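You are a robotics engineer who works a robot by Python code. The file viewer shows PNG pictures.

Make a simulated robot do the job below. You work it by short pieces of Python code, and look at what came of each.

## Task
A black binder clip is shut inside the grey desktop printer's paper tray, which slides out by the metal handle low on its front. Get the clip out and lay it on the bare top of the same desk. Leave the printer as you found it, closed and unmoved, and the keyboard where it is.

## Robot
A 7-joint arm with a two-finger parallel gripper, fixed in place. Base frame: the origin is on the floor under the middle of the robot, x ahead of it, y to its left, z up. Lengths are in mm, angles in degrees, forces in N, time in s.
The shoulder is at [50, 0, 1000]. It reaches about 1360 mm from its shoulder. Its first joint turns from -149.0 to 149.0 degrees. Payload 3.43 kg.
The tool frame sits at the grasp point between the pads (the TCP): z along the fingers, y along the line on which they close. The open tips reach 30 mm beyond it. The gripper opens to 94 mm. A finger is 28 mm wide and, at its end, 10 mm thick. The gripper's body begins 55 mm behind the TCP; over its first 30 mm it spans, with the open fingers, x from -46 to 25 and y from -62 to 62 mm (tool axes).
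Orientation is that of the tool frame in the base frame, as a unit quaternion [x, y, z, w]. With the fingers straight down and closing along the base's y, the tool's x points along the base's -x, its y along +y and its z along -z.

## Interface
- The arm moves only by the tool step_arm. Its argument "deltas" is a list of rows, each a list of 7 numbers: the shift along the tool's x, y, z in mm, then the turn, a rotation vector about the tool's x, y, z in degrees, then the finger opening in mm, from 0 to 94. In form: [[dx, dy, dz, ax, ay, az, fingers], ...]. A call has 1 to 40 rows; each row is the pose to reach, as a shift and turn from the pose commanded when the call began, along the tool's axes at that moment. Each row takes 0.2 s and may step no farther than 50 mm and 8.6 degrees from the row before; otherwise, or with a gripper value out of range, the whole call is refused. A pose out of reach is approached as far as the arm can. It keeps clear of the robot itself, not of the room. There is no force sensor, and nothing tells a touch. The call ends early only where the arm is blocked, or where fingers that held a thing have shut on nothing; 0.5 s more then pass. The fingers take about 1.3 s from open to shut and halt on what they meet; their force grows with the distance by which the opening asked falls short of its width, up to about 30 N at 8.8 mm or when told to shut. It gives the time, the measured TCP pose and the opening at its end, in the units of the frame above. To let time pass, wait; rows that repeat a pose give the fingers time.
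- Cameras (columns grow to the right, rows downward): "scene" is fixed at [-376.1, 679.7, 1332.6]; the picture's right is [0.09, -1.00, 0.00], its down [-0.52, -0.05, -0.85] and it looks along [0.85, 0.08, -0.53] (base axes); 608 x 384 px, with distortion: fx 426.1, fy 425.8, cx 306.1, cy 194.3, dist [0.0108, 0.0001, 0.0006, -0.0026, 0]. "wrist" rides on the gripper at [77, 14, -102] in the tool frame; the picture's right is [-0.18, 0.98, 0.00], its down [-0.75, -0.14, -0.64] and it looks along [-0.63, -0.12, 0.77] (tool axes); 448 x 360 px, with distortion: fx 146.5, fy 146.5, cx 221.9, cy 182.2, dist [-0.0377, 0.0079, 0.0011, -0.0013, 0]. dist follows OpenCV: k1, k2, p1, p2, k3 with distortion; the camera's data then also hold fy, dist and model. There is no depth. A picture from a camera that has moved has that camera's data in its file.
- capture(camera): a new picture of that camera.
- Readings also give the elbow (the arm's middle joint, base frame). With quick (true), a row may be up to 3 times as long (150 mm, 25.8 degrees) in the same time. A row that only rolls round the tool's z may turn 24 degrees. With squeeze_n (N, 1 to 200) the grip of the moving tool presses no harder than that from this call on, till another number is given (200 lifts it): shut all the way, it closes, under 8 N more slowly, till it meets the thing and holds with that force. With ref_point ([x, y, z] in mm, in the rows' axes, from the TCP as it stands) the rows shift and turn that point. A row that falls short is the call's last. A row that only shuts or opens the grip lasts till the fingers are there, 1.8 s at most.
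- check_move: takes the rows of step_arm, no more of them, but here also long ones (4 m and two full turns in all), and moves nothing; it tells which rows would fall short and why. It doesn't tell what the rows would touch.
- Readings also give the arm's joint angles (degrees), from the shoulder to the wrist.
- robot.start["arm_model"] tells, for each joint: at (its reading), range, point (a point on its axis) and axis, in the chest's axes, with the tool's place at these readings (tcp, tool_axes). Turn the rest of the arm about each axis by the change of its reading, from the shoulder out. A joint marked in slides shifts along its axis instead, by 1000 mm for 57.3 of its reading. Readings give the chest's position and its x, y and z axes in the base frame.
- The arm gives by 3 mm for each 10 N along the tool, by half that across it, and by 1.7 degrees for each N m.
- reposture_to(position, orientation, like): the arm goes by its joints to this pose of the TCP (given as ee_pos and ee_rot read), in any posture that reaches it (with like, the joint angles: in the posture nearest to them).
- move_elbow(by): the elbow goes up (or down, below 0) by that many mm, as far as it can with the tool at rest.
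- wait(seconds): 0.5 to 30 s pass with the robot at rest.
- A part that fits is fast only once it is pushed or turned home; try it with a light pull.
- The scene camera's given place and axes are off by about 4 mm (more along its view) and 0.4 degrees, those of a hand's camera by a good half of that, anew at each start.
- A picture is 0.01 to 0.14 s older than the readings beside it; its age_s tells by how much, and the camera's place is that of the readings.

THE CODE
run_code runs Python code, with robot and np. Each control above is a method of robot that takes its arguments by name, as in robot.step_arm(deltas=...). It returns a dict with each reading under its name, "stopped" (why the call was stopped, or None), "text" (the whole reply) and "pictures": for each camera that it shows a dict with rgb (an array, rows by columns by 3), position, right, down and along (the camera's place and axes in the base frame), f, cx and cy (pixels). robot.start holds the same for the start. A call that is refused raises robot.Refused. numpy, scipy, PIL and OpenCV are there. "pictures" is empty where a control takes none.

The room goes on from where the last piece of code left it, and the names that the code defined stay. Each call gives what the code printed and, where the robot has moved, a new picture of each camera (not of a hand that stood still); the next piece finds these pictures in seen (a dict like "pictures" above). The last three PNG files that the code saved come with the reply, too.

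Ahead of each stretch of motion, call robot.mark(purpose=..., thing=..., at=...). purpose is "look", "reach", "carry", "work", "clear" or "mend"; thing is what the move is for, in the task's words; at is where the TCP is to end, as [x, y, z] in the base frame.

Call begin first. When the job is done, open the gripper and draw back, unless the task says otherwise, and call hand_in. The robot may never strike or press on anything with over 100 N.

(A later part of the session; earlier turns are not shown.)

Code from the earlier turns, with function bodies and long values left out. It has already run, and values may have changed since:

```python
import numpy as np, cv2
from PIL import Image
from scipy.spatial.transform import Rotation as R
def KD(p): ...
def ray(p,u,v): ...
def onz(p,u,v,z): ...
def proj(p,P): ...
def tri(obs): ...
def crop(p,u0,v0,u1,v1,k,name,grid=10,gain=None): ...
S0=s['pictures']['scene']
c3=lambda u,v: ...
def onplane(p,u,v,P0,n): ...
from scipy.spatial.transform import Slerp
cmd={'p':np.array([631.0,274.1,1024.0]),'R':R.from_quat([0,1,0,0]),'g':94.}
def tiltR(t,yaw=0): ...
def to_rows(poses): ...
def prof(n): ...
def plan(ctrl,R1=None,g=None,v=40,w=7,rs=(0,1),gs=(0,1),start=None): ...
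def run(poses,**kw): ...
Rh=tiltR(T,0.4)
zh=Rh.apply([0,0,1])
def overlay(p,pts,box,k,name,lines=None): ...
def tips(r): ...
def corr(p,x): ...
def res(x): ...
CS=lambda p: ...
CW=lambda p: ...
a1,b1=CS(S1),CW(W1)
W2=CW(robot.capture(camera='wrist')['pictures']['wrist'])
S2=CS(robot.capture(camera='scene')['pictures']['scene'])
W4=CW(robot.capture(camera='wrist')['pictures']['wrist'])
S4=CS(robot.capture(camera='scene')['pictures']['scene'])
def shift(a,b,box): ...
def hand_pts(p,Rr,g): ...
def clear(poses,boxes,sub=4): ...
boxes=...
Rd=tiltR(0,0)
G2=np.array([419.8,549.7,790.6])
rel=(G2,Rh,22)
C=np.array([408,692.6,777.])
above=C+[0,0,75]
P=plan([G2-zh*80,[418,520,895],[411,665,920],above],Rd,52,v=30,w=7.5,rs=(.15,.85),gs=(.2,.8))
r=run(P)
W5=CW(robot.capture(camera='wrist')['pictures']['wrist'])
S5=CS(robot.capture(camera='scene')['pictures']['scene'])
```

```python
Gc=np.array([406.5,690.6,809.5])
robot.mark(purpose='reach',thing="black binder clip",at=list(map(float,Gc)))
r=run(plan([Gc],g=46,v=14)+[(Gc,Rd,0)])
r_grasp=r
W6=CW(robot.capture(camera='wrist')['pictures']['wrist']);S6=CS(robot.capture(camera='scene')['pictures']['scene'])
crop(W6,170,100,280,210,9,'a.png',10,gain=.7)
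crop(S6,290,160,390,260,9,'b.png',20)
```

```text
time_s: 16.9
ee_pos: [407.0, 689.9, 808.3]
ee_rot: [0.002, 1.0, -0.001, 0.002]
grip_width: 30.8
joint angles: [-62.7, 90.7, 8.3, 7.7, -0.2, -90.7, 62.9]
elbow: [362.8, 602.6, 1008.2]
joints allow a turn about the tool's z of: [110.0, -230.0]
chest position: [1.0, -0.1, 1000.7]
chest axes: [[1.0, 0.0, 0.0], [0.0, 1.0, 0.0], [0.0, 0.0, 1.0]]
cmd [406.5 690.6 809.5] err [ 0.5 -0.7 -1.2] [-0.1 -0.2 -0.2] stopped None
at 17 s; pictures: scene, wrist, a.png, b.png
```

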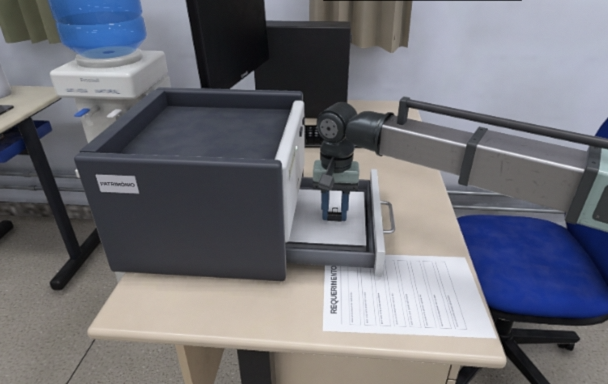

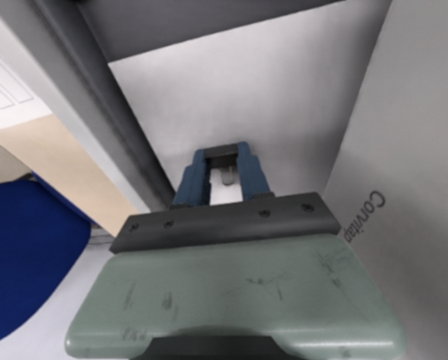

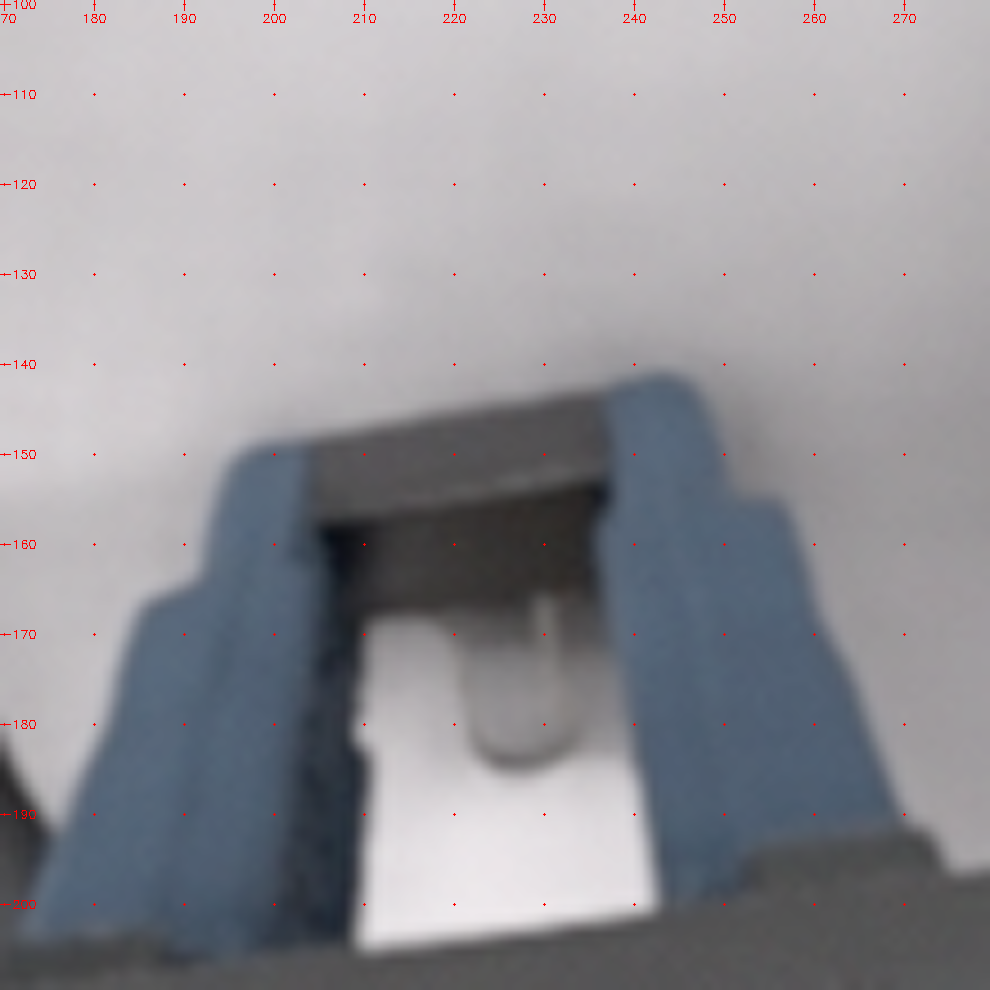

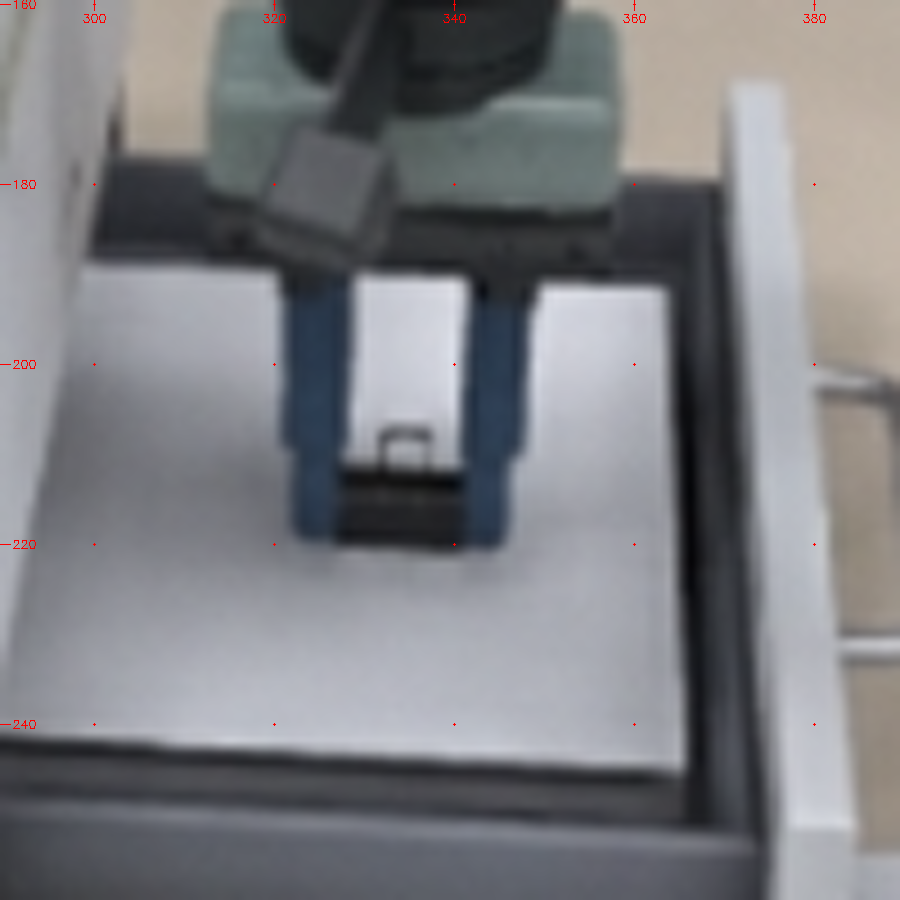

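```python
print('desk paper',tri([(a1,324.8,252.2),(b1,147.5,50.5),(W2,109.5,62)]))
print('tray paper',tri([(S4,365.6,245.2),(W5,131.5,61.6),(W6,107,62.5)]))
D=np.array([690,610,771.8])
P=plan([Gc+[0,0,150],[690,610,950],D+[0,0,60],D],v=32)
def ease_end(P):
    a,b=P[-2],P[-1]
    return P
print(len(P));print(np.array([q[0] for q in P]));clear(P,boxes)
print(robot.check_move(deltas=to_rows(P))['text'])
overlay(S6,np.array([[690,610,740.]]),(260,100,460,290),5,'a.png')
```

```text
desk paper (array([330.2, 707.5, 739.7]), [array([ 0.1, -0. ]), array([-0.7, -0.3]), array([1.4, 0.4])])
tray paper (array([314.8, 622.7, 777.5]), [array([ 0.3, -0.1]), array([ 0.7, -0.8]), array([-0.2,  0.7])])
17
[[406.6 690.6 814.6]
 [408.6 690.  829.9]
 [417.5 687.5 853.8]
 [436.2 682.1 877.5]
 [460.8 675.2 894.7]
 [488.4 667.3 905.8]
 [517.5 659.  911.7]
 [547.1 650.6 912.8]
 [576.6 642.2 909.5]
 [605.2 634.1 901.5]
 [632.1 626.5 888.6]
 [655.8 619.7 870.1]
 [674.3 614.5 846.1]
 [685.6 611.2 817.7]
 [689.5 610.1 792.4]
 [690.  610.  776.9]
 [690.  610.  771.8]]
desk [40, 48, 65, 89, 111, 127, 137, 141, 139, 131, 118, 100, 76, 47, 22, 6, 1]
printer [17, 17, 18, 21, 27, 34, 42, 51, 59, 67, 75, 83, 94, 105, 112, 114, 114]
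front [54, 61, 68, 69, 72, 76, 78, 75, 68, 59, 55, 56, 66, 80, 62, 47, 42]
bar [104, 110, 115, 120, 125, 129, 130, 132, 138, 147, 158, 169, 181, 169, 155, 146, 143]
sideF [107, 111, 114, 101, 88, 78, 72, 72, 69, 67, 68, 76, 87, 96, 73, 60, 56]
every row is in reach
at 17 s; pictures: scene, wrist, a.png
```

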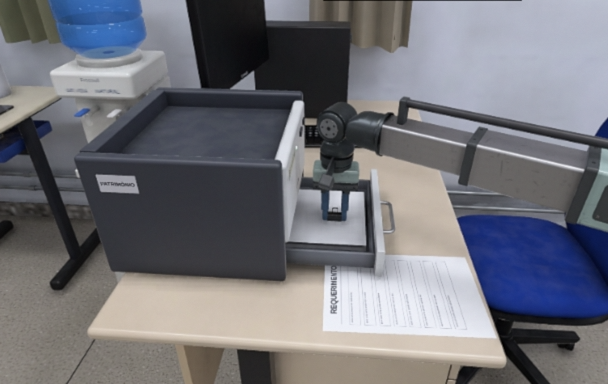

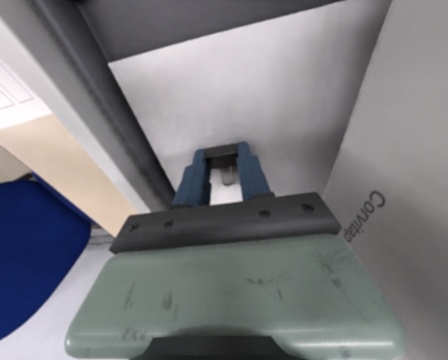

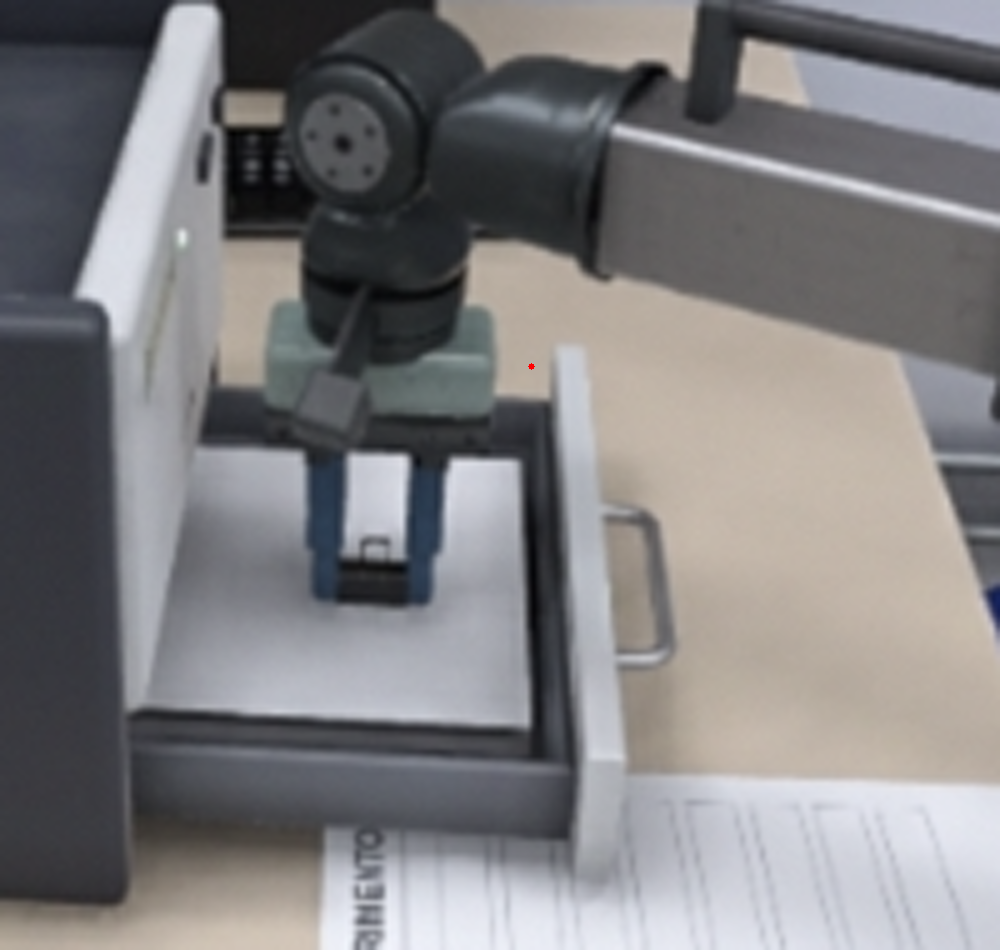

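```python
D=np.array([690,615,771.3])
P=plan([Gc+[0,0,110],[690,615,920],D+[0,0,70],D+[0,0,3]],v=32)
P=P[:-1]+[(D+[0,0,2.5],Rd,0),(D,Rd,0)]
clear(P,boxes)
robot.mark(purpose='carry',thing="black binder clip",at=list(map(float,D)))
r=run(P)
W7=CW(robot.capture(camera='wrist')['pictures']['wrist']);S7=CS(robot.capture(camera='scene')['pictures']['scene'])
crop(W7,170,100,280,210,9,'a.png',10,gain=.7)
crop(S7,330,120,410,200,11,'b.png',20)
```

```text
desk [40, 48, 64, 84, 100, 110, 116, 119, 115, 108, 95, 76, 49, 24, 9, 3, 1]
printer [17, 17, 19, 23, 30, 37, 45, 53, 61, 69, 76, 86, 99, 107, 110, 110, 110]
front [54, 61, 67, 65, 63, 61, 58, 53, 46, 42, 45, 59, 77, 64, 49, 44, 42]
bar [104, 110, 114, 116, 117, 115, 116, 120, 130, 144, 160, 176, 171, 158, 149, 146, 145]
sideF [107, 111, 107, 87, 67, 53, 48, 49, 47, 50, 63, 80, 97, 76, 62, 58, 56]
time_s: 20.7
ee_pos: [690.5, 616.3, 770.9]
ee_rot: [0.002, 1.0, -0.001, 0.002]
grip_width: 30.8
joint angles: [-43.9, 88.2, 11.4, 10.9, -0.2, -88.0, 44.1]
elbow: [619.2, 547.5, 976.5]
joints allow a turn about the tool's z of: [120.0, -210.0]
chest position: [0.9, -0.2, 1000.7]
chest axes: [[1.0, 0.0, 0.0001], [0.0, 1.0, 0.0001], [-0.0001, -0.0001, 1.0]]
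cmd [690.  615.  771.3] err [ 0.5  1.3 -0.4] [-0.1 -0.2 -0.2] stopped None
at 21 s; pictures: scene, wrist, a.png, b.png
```

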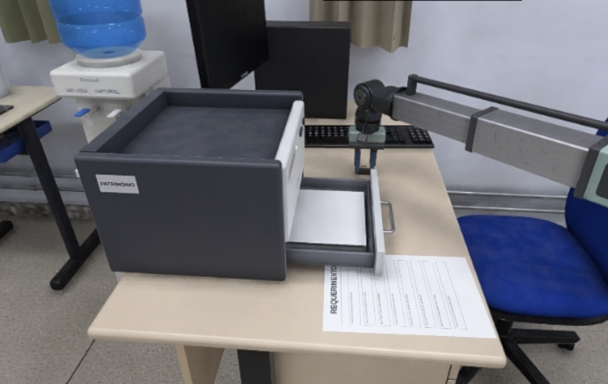

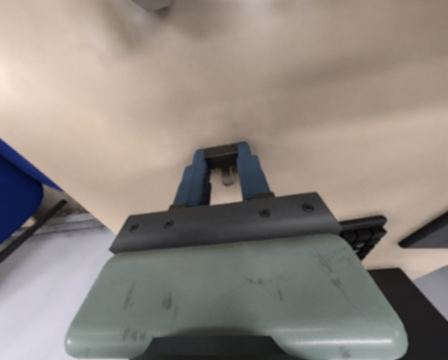

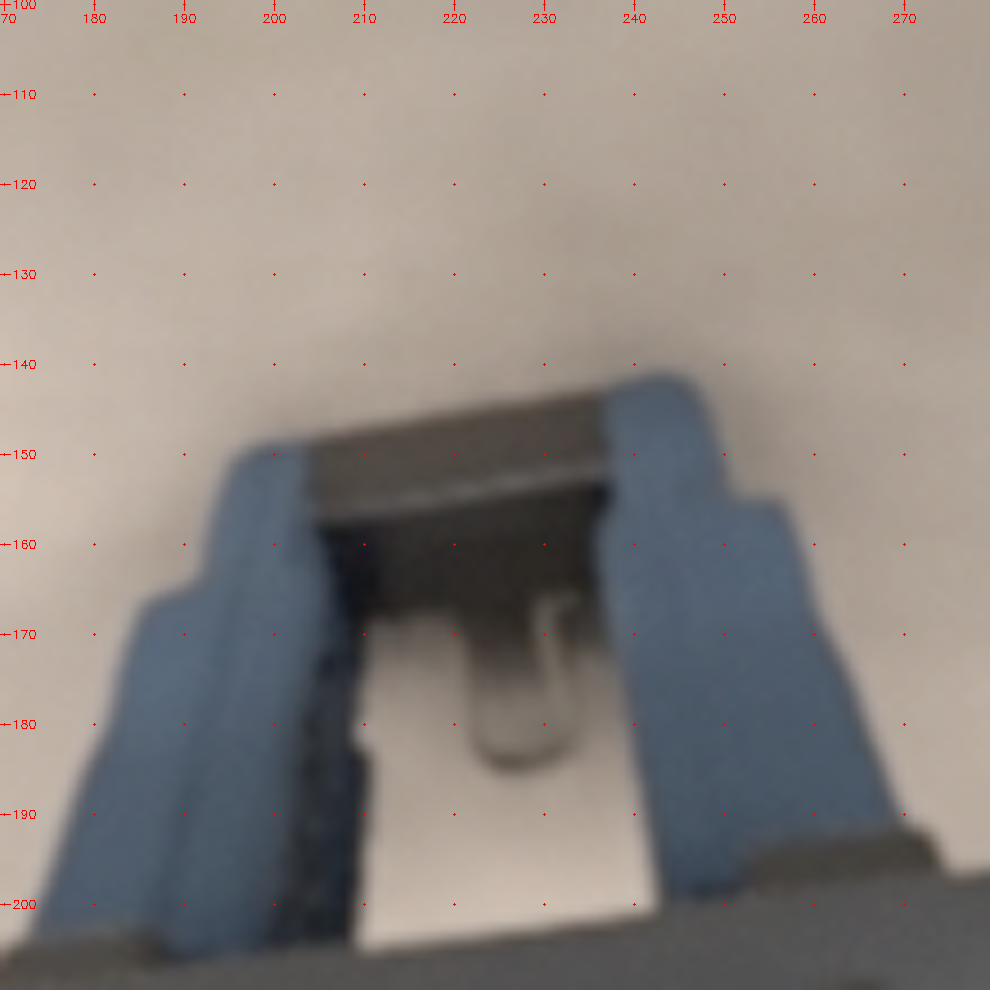

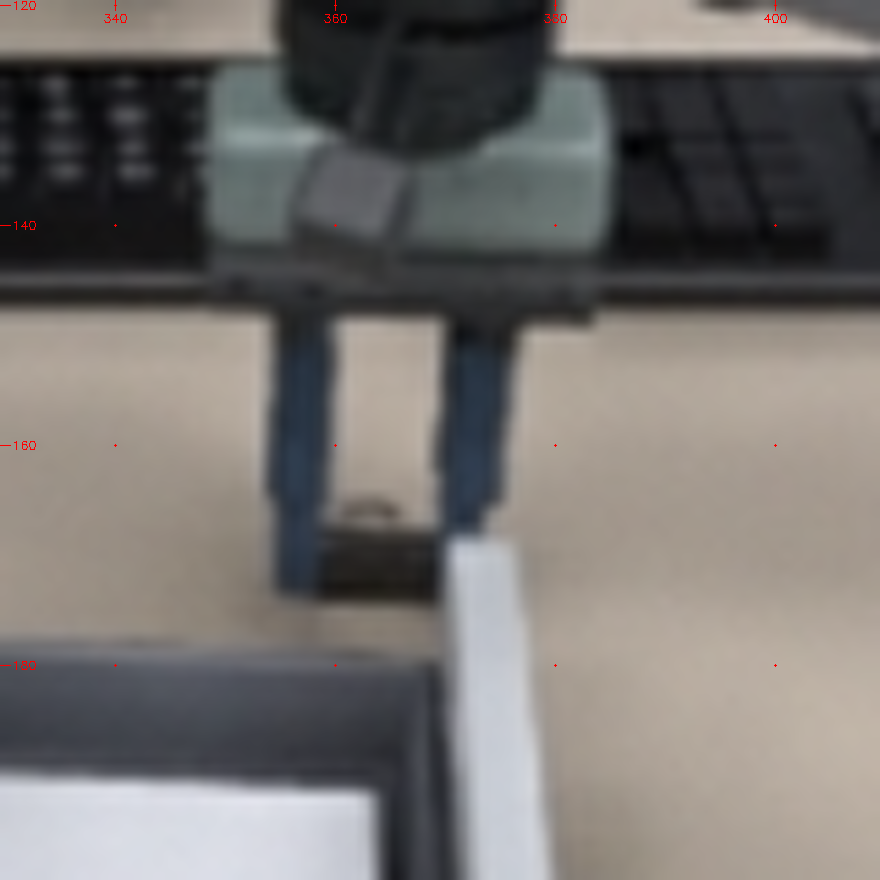

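```python
robot.mark(purpose='clear',thing="black binder clip",at=list(map(float,D)))
r=run([(D,Rd,50)])
print('tray shift',shift(S4,S7,(345,238,383,280)))
pre2=G2-zh*35
P=plan([D+[0,0,130],[640,480,860],[440,490,850],pre2-zh*25,pre2],Rh,22,v=34,w=7,rs=(.15,.8),gs=(.25,.75))
print(len(P));print(np.array([q[0] for q in P]));clear(P,dict(boxes,clip=([678,600,740],[735,632,756]),posts=([360,558,774],[482,592,785])))
print(robot.check_move(deltas=to_rows(P))['text'])
```

```text
time_s: 21.7
ee_pos: [691.1, 616.4, 770.0]
ee_rot: [0.002, 1.0, -0.001, 0.003]
grip_width: 50.0
joint angles: [-43.9, 88.1, 11.4, 10.9, -0.2, -88.0, 44.1]
elbow: [617.1, 543.5, 970.7]
joints allow a turn about the tool's z of: [120.0, -210.0]
chest position: [1.0, -0.1, 1000.7]
chest axes: [[1.0, 0.0, 0.0], [0.0, 1.0, 0.0], [0.0, 0.0, 1.0]]
cmd [690.  615.  771.3] err [ 1.1  1.4 -1.3] [-0.1 -0.3 -0.2] stopped None
tray shift [0.45, 0.01, 0.96]
15
[[690.  614.9 776.5]
 [689.3 613.4 792.1]
 [685.5 606.2 816.8]
 [673.5 589.4 840.1]
 [653.5 569.2 852.9]
 [628.9 550.5 858.2]
 [601.8 534.9 859. ]
 [573.1 522.4 857.3]
 [543.4 512.9 854. ]
 [513.  506.4 849.3]
 [482.4 503.1 843.4]
 [452.1 503.9 835.6]
 [428.8 510.  825.8]
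 [420.5 519.  816.5]
 [420.  522.9 813.1]]
desk [2, 10, 28, 51, 69, 77, 79, 77, 75, 72, 67, 60, 50, 41, 37]
printer [110, 110, 112, 119, 135, 157, 182, 199, 211, 221, 227, 229, 223, 214, 210]
front [43, 50, 68, 76, 57, 39, 32, 35, 44, 51, 55, 53, 45, 35, 31]
bar [145, 149, 158, 168, 165, 144, 121, 98, 76, 59, 53, 47, 37, 25, 21]
sideF [57, 63, 78, 97, 79, 61, 49, 48, 54, 61, 70, 87, 104, 116, 118]
clip [7, 7, 13, 37, 60, 76, 94, 115, 138, 163, 188, 213, 236, 250, 252]
posts [135, 139, 148, 161, 161, 139, 116, 92, 71, 55, 49, 44, 34, 22, 17]
every row is in reach
at 22 s; pictures: scene, wrist
```

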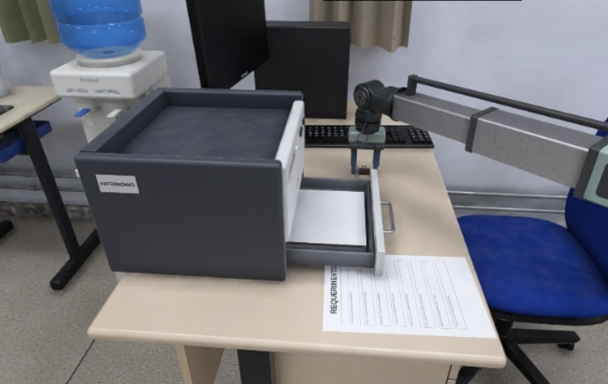

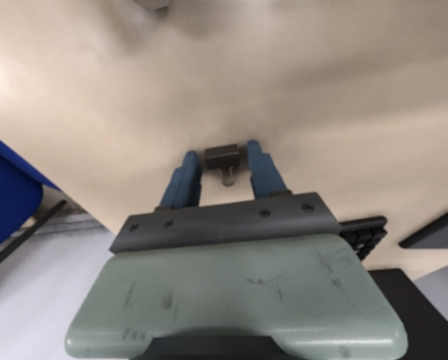

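```python
G3=np.array([419.8,549.0,790.6])
P=plan([D+[0,0,130],[640,480,860],[430,485,850],G3-zh*75,G3-zh*25],Rh,22,v=34,w=7,rs=(.15,.78),gs=(.25,.72))
P=P[:-1]+[(G3-zh*d,Rh,22) for d in (18,8,2,0)]
print(np.array([q[0] for q in P[-8:]]))
clear(P,boxes)
ck=robot.check_move(deltas=to_rows(P))['text'];print(ck)
if 'every row' in ck:
    robot.mark(purpose='reach',thing="paper tray's metal handle",at=list(map(float,G3)))
    r=run(P+[(G3,Rh,0)])
    W8=CW(robot.capture(camera='wrist')['pictures']['wrist']);S8=CS(robot.capture(camera='scene')['pictures']['scene'])
    print('handle in hand vs first grasp',shift(W2,W8,(205,75,245,135)),shift(W4,W8,(205,75,245,135)))
    crop(W8,140,20,320,220,5,'a.png',20)
```

```text
[[472.1 498.1 844.1]
 [441.1 501.  834.8]
 [422.6 513.7 820.8]
 [420.  525.7 810.2]
 [419.9 535.2 802.2]
 [419.8 542.9 795.7]
 [419.8 547.5 791.9]
 [419.8 549.  790.6]]
desk [2, 10, 29, 53, 71, 78, 80, 78, 76, 73, 68, 59, 45, 34, 26, 20, 16, 15]
printer [110, 110, 112, 119, 137, 160, 186, 203, 216, 226, 233, 232, 219, 207, 198, 190, 185, 184]
front [43, 51, 69, 74, 54, 37, 32, 38, 48, 56, 60, 55, 40, 28, 19, 11, 6, 5]
bar [145, 149, 158, 169, 163, 140, 117, 94, 74, 61, 57, 49, 32, 17, 9, 6, 6, 6]
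sideF [57, 63, 79, 95, 76, 58, 49, 49, 58, 66, 79, 97, 113, 117, 114, 113, 112, 112]
every row is in reach
time_s: 26.2
ee_pos: [419.2, 549.2, 790.5]
ee_rot: [-0.003, 0.907, 0.422, -0.002]
grip_width: 8.7
joint angles: [-46.9, 81.6, 1.6, 1.2, 43.5, -50.1, 27.3]
elbow: [352.6, 323.6, 931.8]
joints allow a turn about the tool's z of: [140.0, -200.0]
chest position: [1.0, -0.1, 1000.7]
chest axes: [[1.0, 0.0, 0.0], [0.0, 1.0, 0.0], [0.0, 0.0, 1.0]]
cmd [419.8 549.  790.6] err [-0.6  0.2 -0.1] [-0.1  0.1  0. ] stopped None
handle in hand vs first grasp [0.54, -0.31, 0.91] [0.25, 0.56, 0.96]
at 26 s; pictures: scene, wrist, a.png
```

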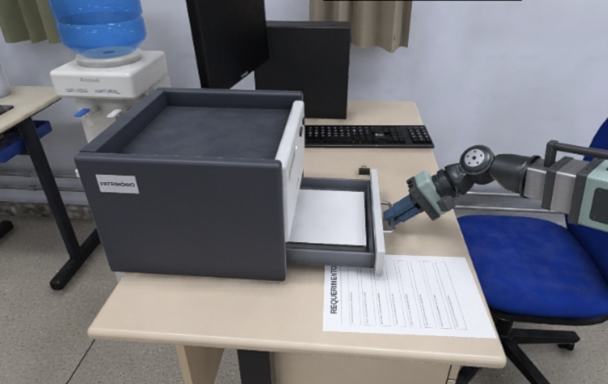

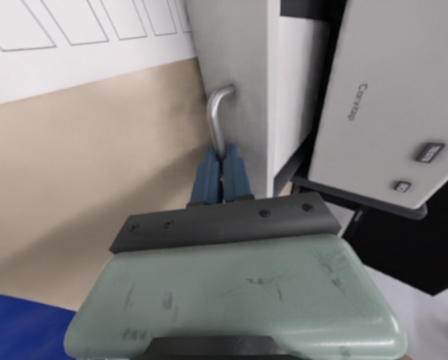

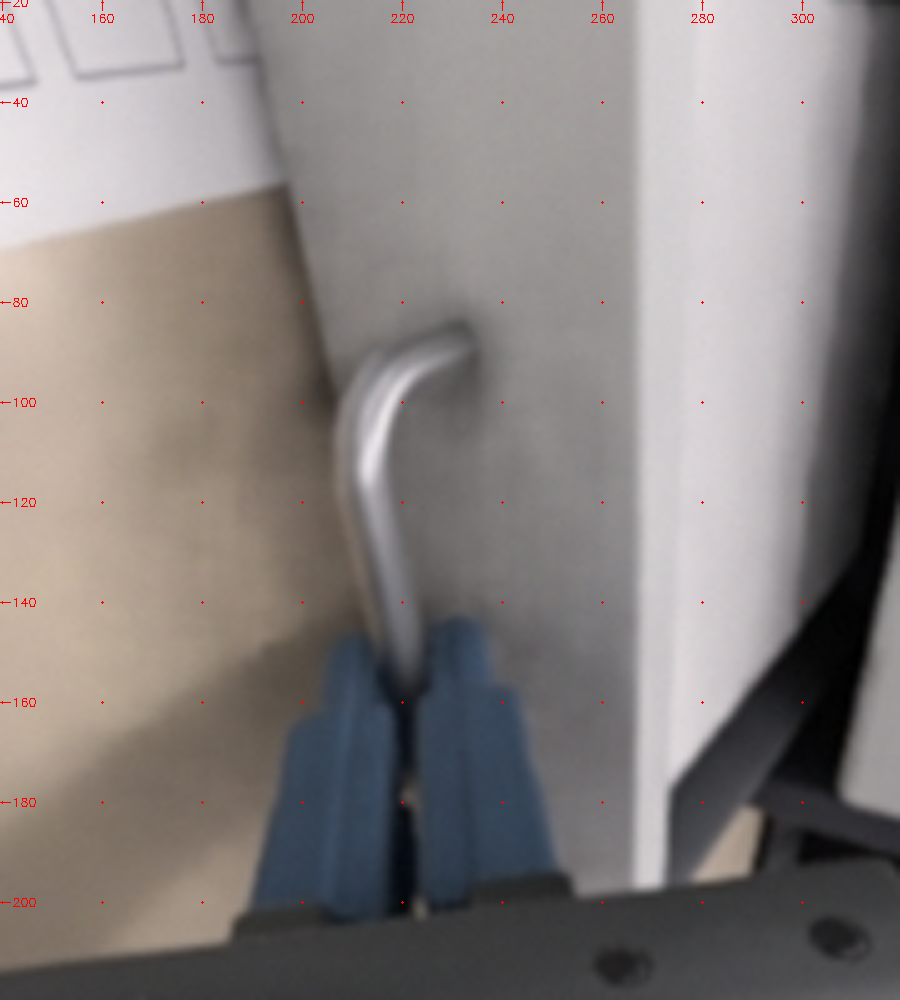

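```python
E=np.array([420.0,736.6,790.5])
robot.mark(purpose='work',thing="paper tray's metal handle",at=list(map(float,E)))
P=plan([E-[0,2,0]],v=19)+[(E,Rh,0)]
r=run(P)
W9=CW(robot.capture(camera='wrist')['pictures']['wrist']);S9=CS(robot.capture(camera='scene')['pictures']['scene'])
print('printer shift px',shift(S0,S9,(85,165,150,205)),shift(S0,S9,(240,85,300,165)))
print('tray front vs start',shift(S0,S9,(286,246,298,274)),'post',shift(S2,S9,(292,222,312,233)))
print('wrist: handle',shift(W2,W9,(205,75,245,135)),'logo',shift(W2,W9,(310,135,350,190)))
f=lambda p,b,k:cv2.resize(p['rgb'][b[1]:b[3],b[0]:b[2]],None,fx=k,fy=k,interpolation=cv2.INTER_CUBIC)
Image.fromarray(np.hstack([f(S2,(270,190,330,290),10),f(S9,(270,190,330,290),10)])).save('a.png')
Image.fromarray(np.hstack([f(W2,(180,0,360,200),4),f(W9,(180,0,360,200),4)])).save('b.png')
```

```text
time_s: 29.2
ee_pos: [418.5, 733.4, 790.4]
ee_rot: [-0.002, 0.907, 0.42, -0.002]
grip_width: 8.7
joint angles: [-57.5, 83.4, 5.8, 5.3, 36.0, -44.7, 40.2]
elbow: [365.4, 497.1, 931.9]
joints allow a turn about the tool's z of: [130.0, -210.0]
chest position: [0.9, -0.4, 1000.7]
chest axes: [[1.0, 0.0, 0.0001], [0.0, 1.0, 0.0003], [-0.0001, -0.0003, 1.0]]
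cmd [420.  736.6 790.5] err [-1.5 -3.2 -0.1] [-0.3  0.1 -0.1] stopped None
printer shift px [-0.0, -0.0, 1.0] [-0.05, -0.0, 1.0]
tray front vs start [-0.05, 0.16, 0.99] post [-0.0, -0.02, 1.0]
wrist: handle [0.1, 0.57, 0.99] logo [-0.57, 1.01, 0.99]
at 29 s; pictures: scene, wrist, a.png, b.png
```

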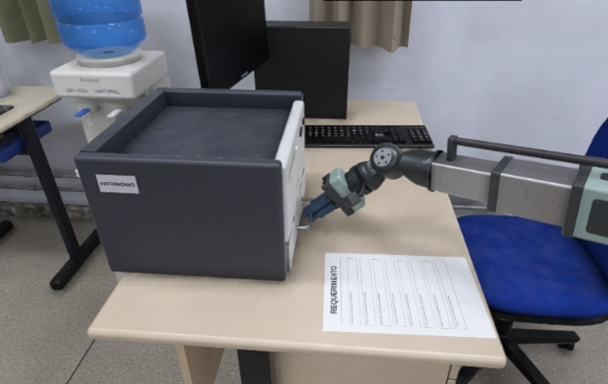

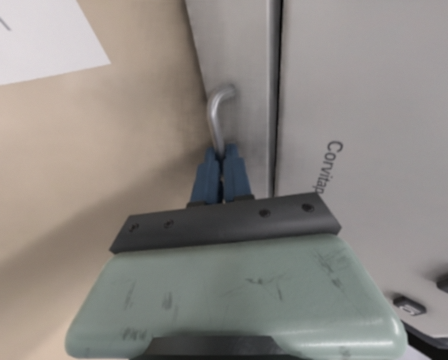

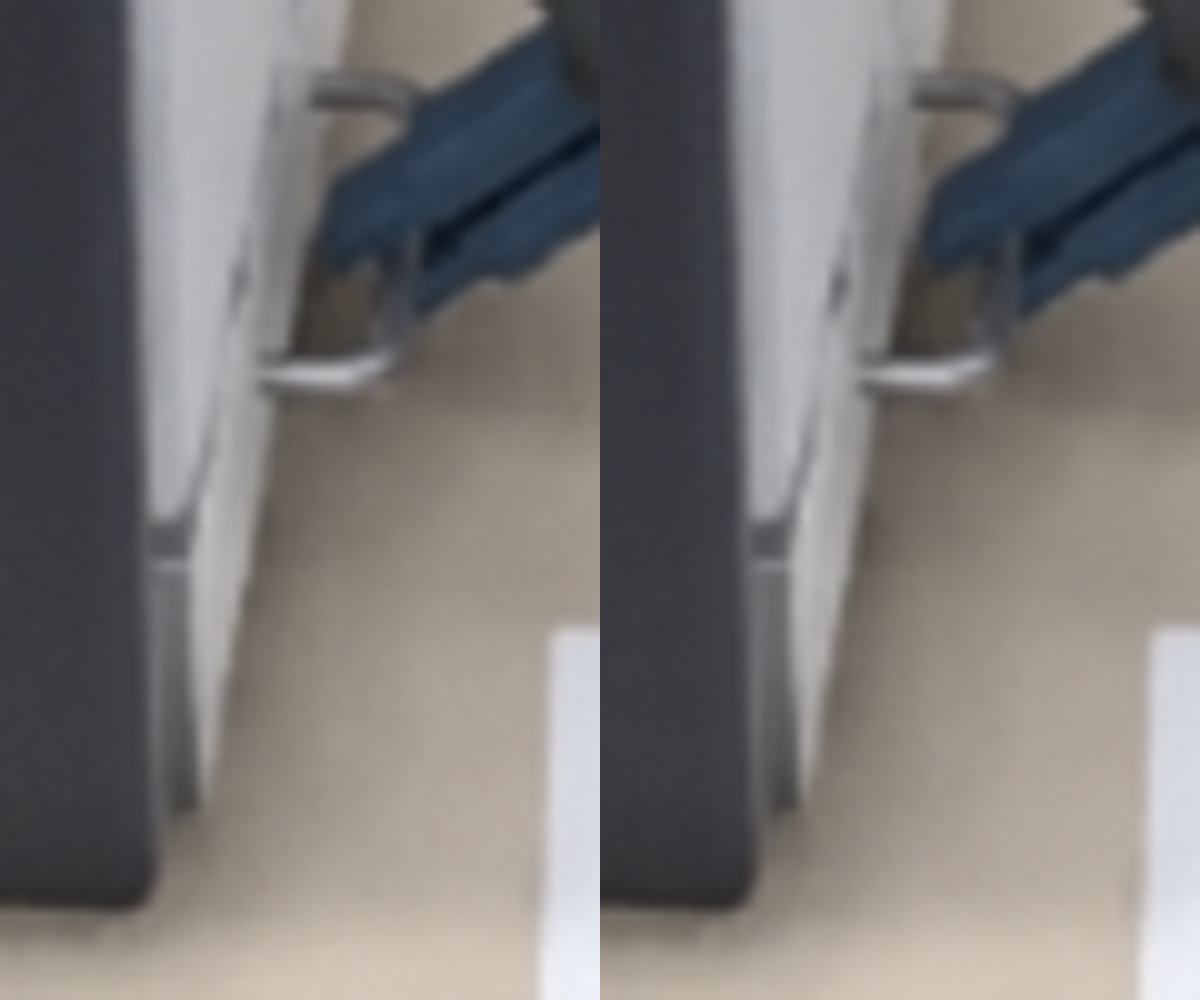

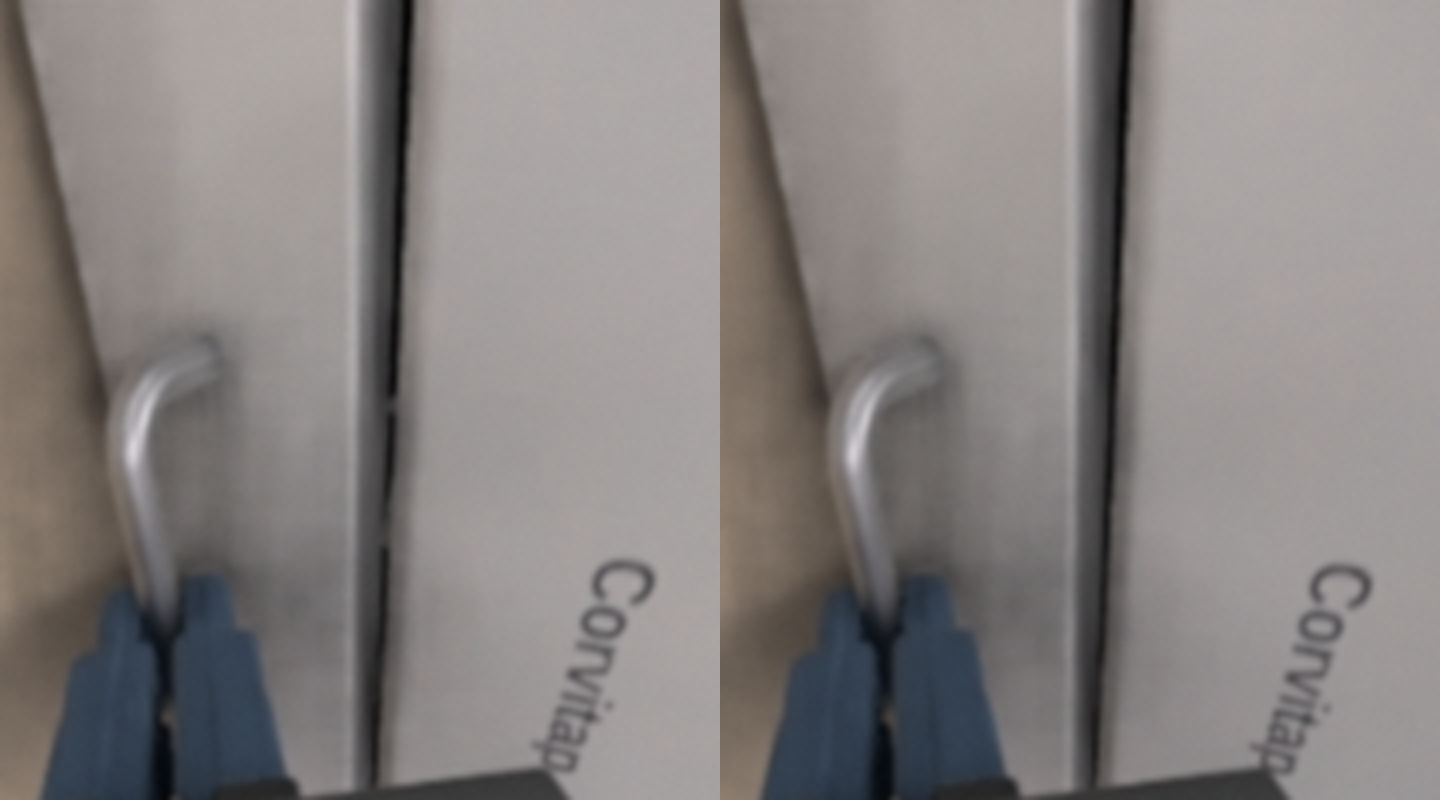

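```python
E2=np.array([419.8,734.3,790.5]);F=np.array([420,590,950.])
rel=(E2,Rh,22)
P=[rel]+plan([E2-zh*110,F],tiltR(35),94,v=34,rs=(.3,1),gs=(.25,1),start=rel)
robot.mark(purpose='clear',thing="paper tray's metal handle",at=list(map(float,F)))
r=run(P)
W10=CW(robot.capture(camera='wrist')['pictures']['wrist']);S10=CS(robot.capture(camera='scene')['pictures']['scene'])
print('printer',shift(S0,S10,(85,165,150,205)),'tray',shift(S0,S10,(286,246,298,274)),'handle',shift(S0,S10,(292,192,318,233)),'sheet',shift(S0,S10,(315,245,500,345)))
print('clip',onz(S10,364.5,174.3,740))
Image.fromarray(np.hstack([f(S0,(260,90,450,290),4),f(S10,(260,90,450,290),4)])).save('a.png')
crop(W10,100,20,400,260,4,'b.png',0)
```

```text
time_s: 31.7
ee_pos: [420.8, 589.5, 949.7]
ee_rot: [-0.002, 0.953, 0.302, -0.002]
grip_width: 92.2
joint angles: [-52.0, 100.6, 3.5, 3.0, 22.0, -72.9, 50.6]
elbow: [358.9, 397.6, 1090.6]
joints allow a turn about the tool's z of: [120.0, -220.0]
chest position: [1.0, -0.1, 1000.7]
chest axes: [[1.0, 0.0, 0.0], [0.0, 1.0, 0.0], [0.0, 0.0, 1.0]]
cmd [420. 590. 950.] err [ 0.8 -0.5 -0.3] [0.2 0.1 0.3] stopped None
printer [-0.01, 0.0, 1.0] tray [0.01, 0.24, 0.98] handle [0.08, 0.21, 0.97] sheet [0.01, 0.39, 0.98]
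clip [681.  613.8 740. ]
at 32 s; pictures: scene, wrist, a.png, b.png
```

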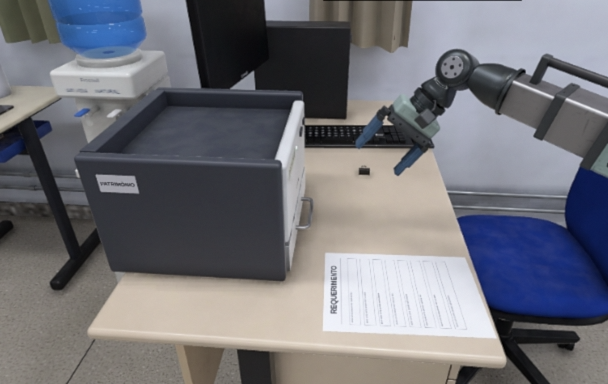

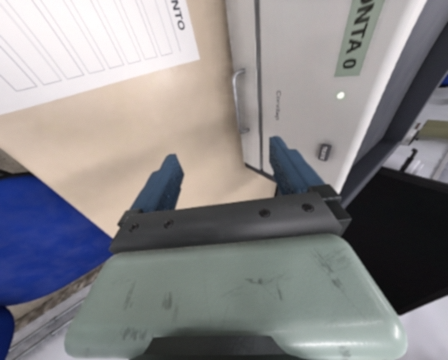

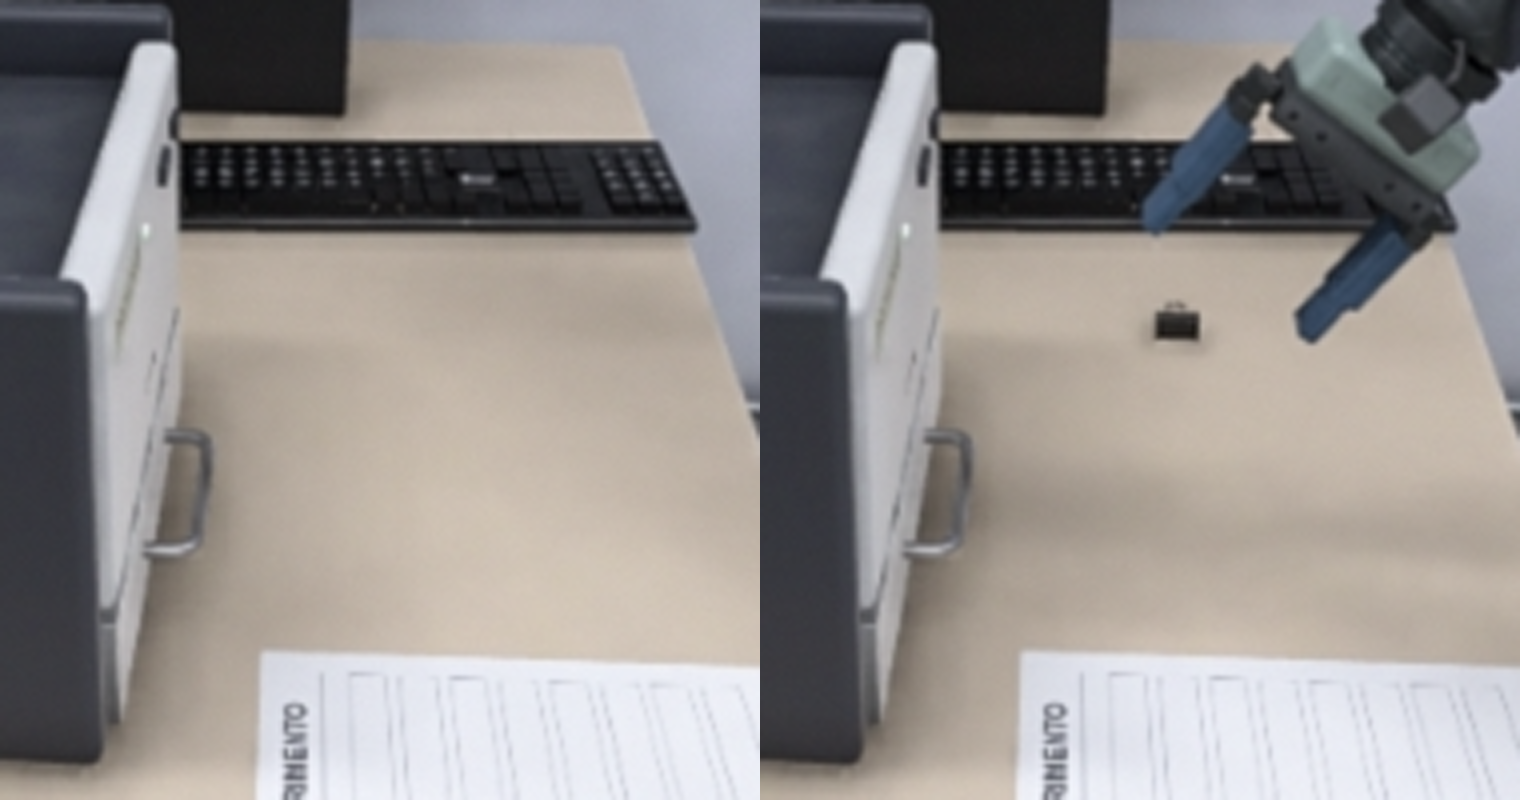

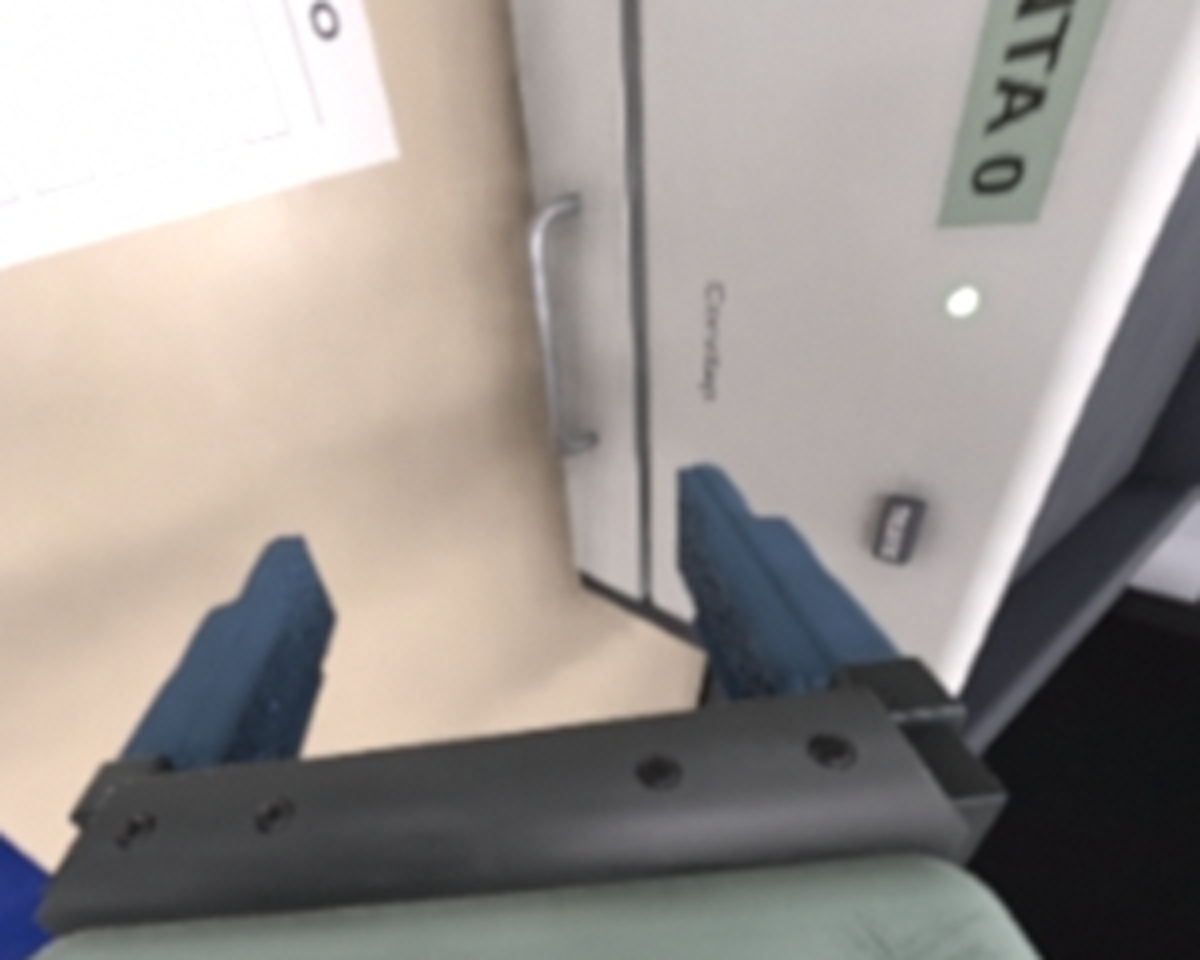

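Request:
hand_in()

```text
Handed in.
```

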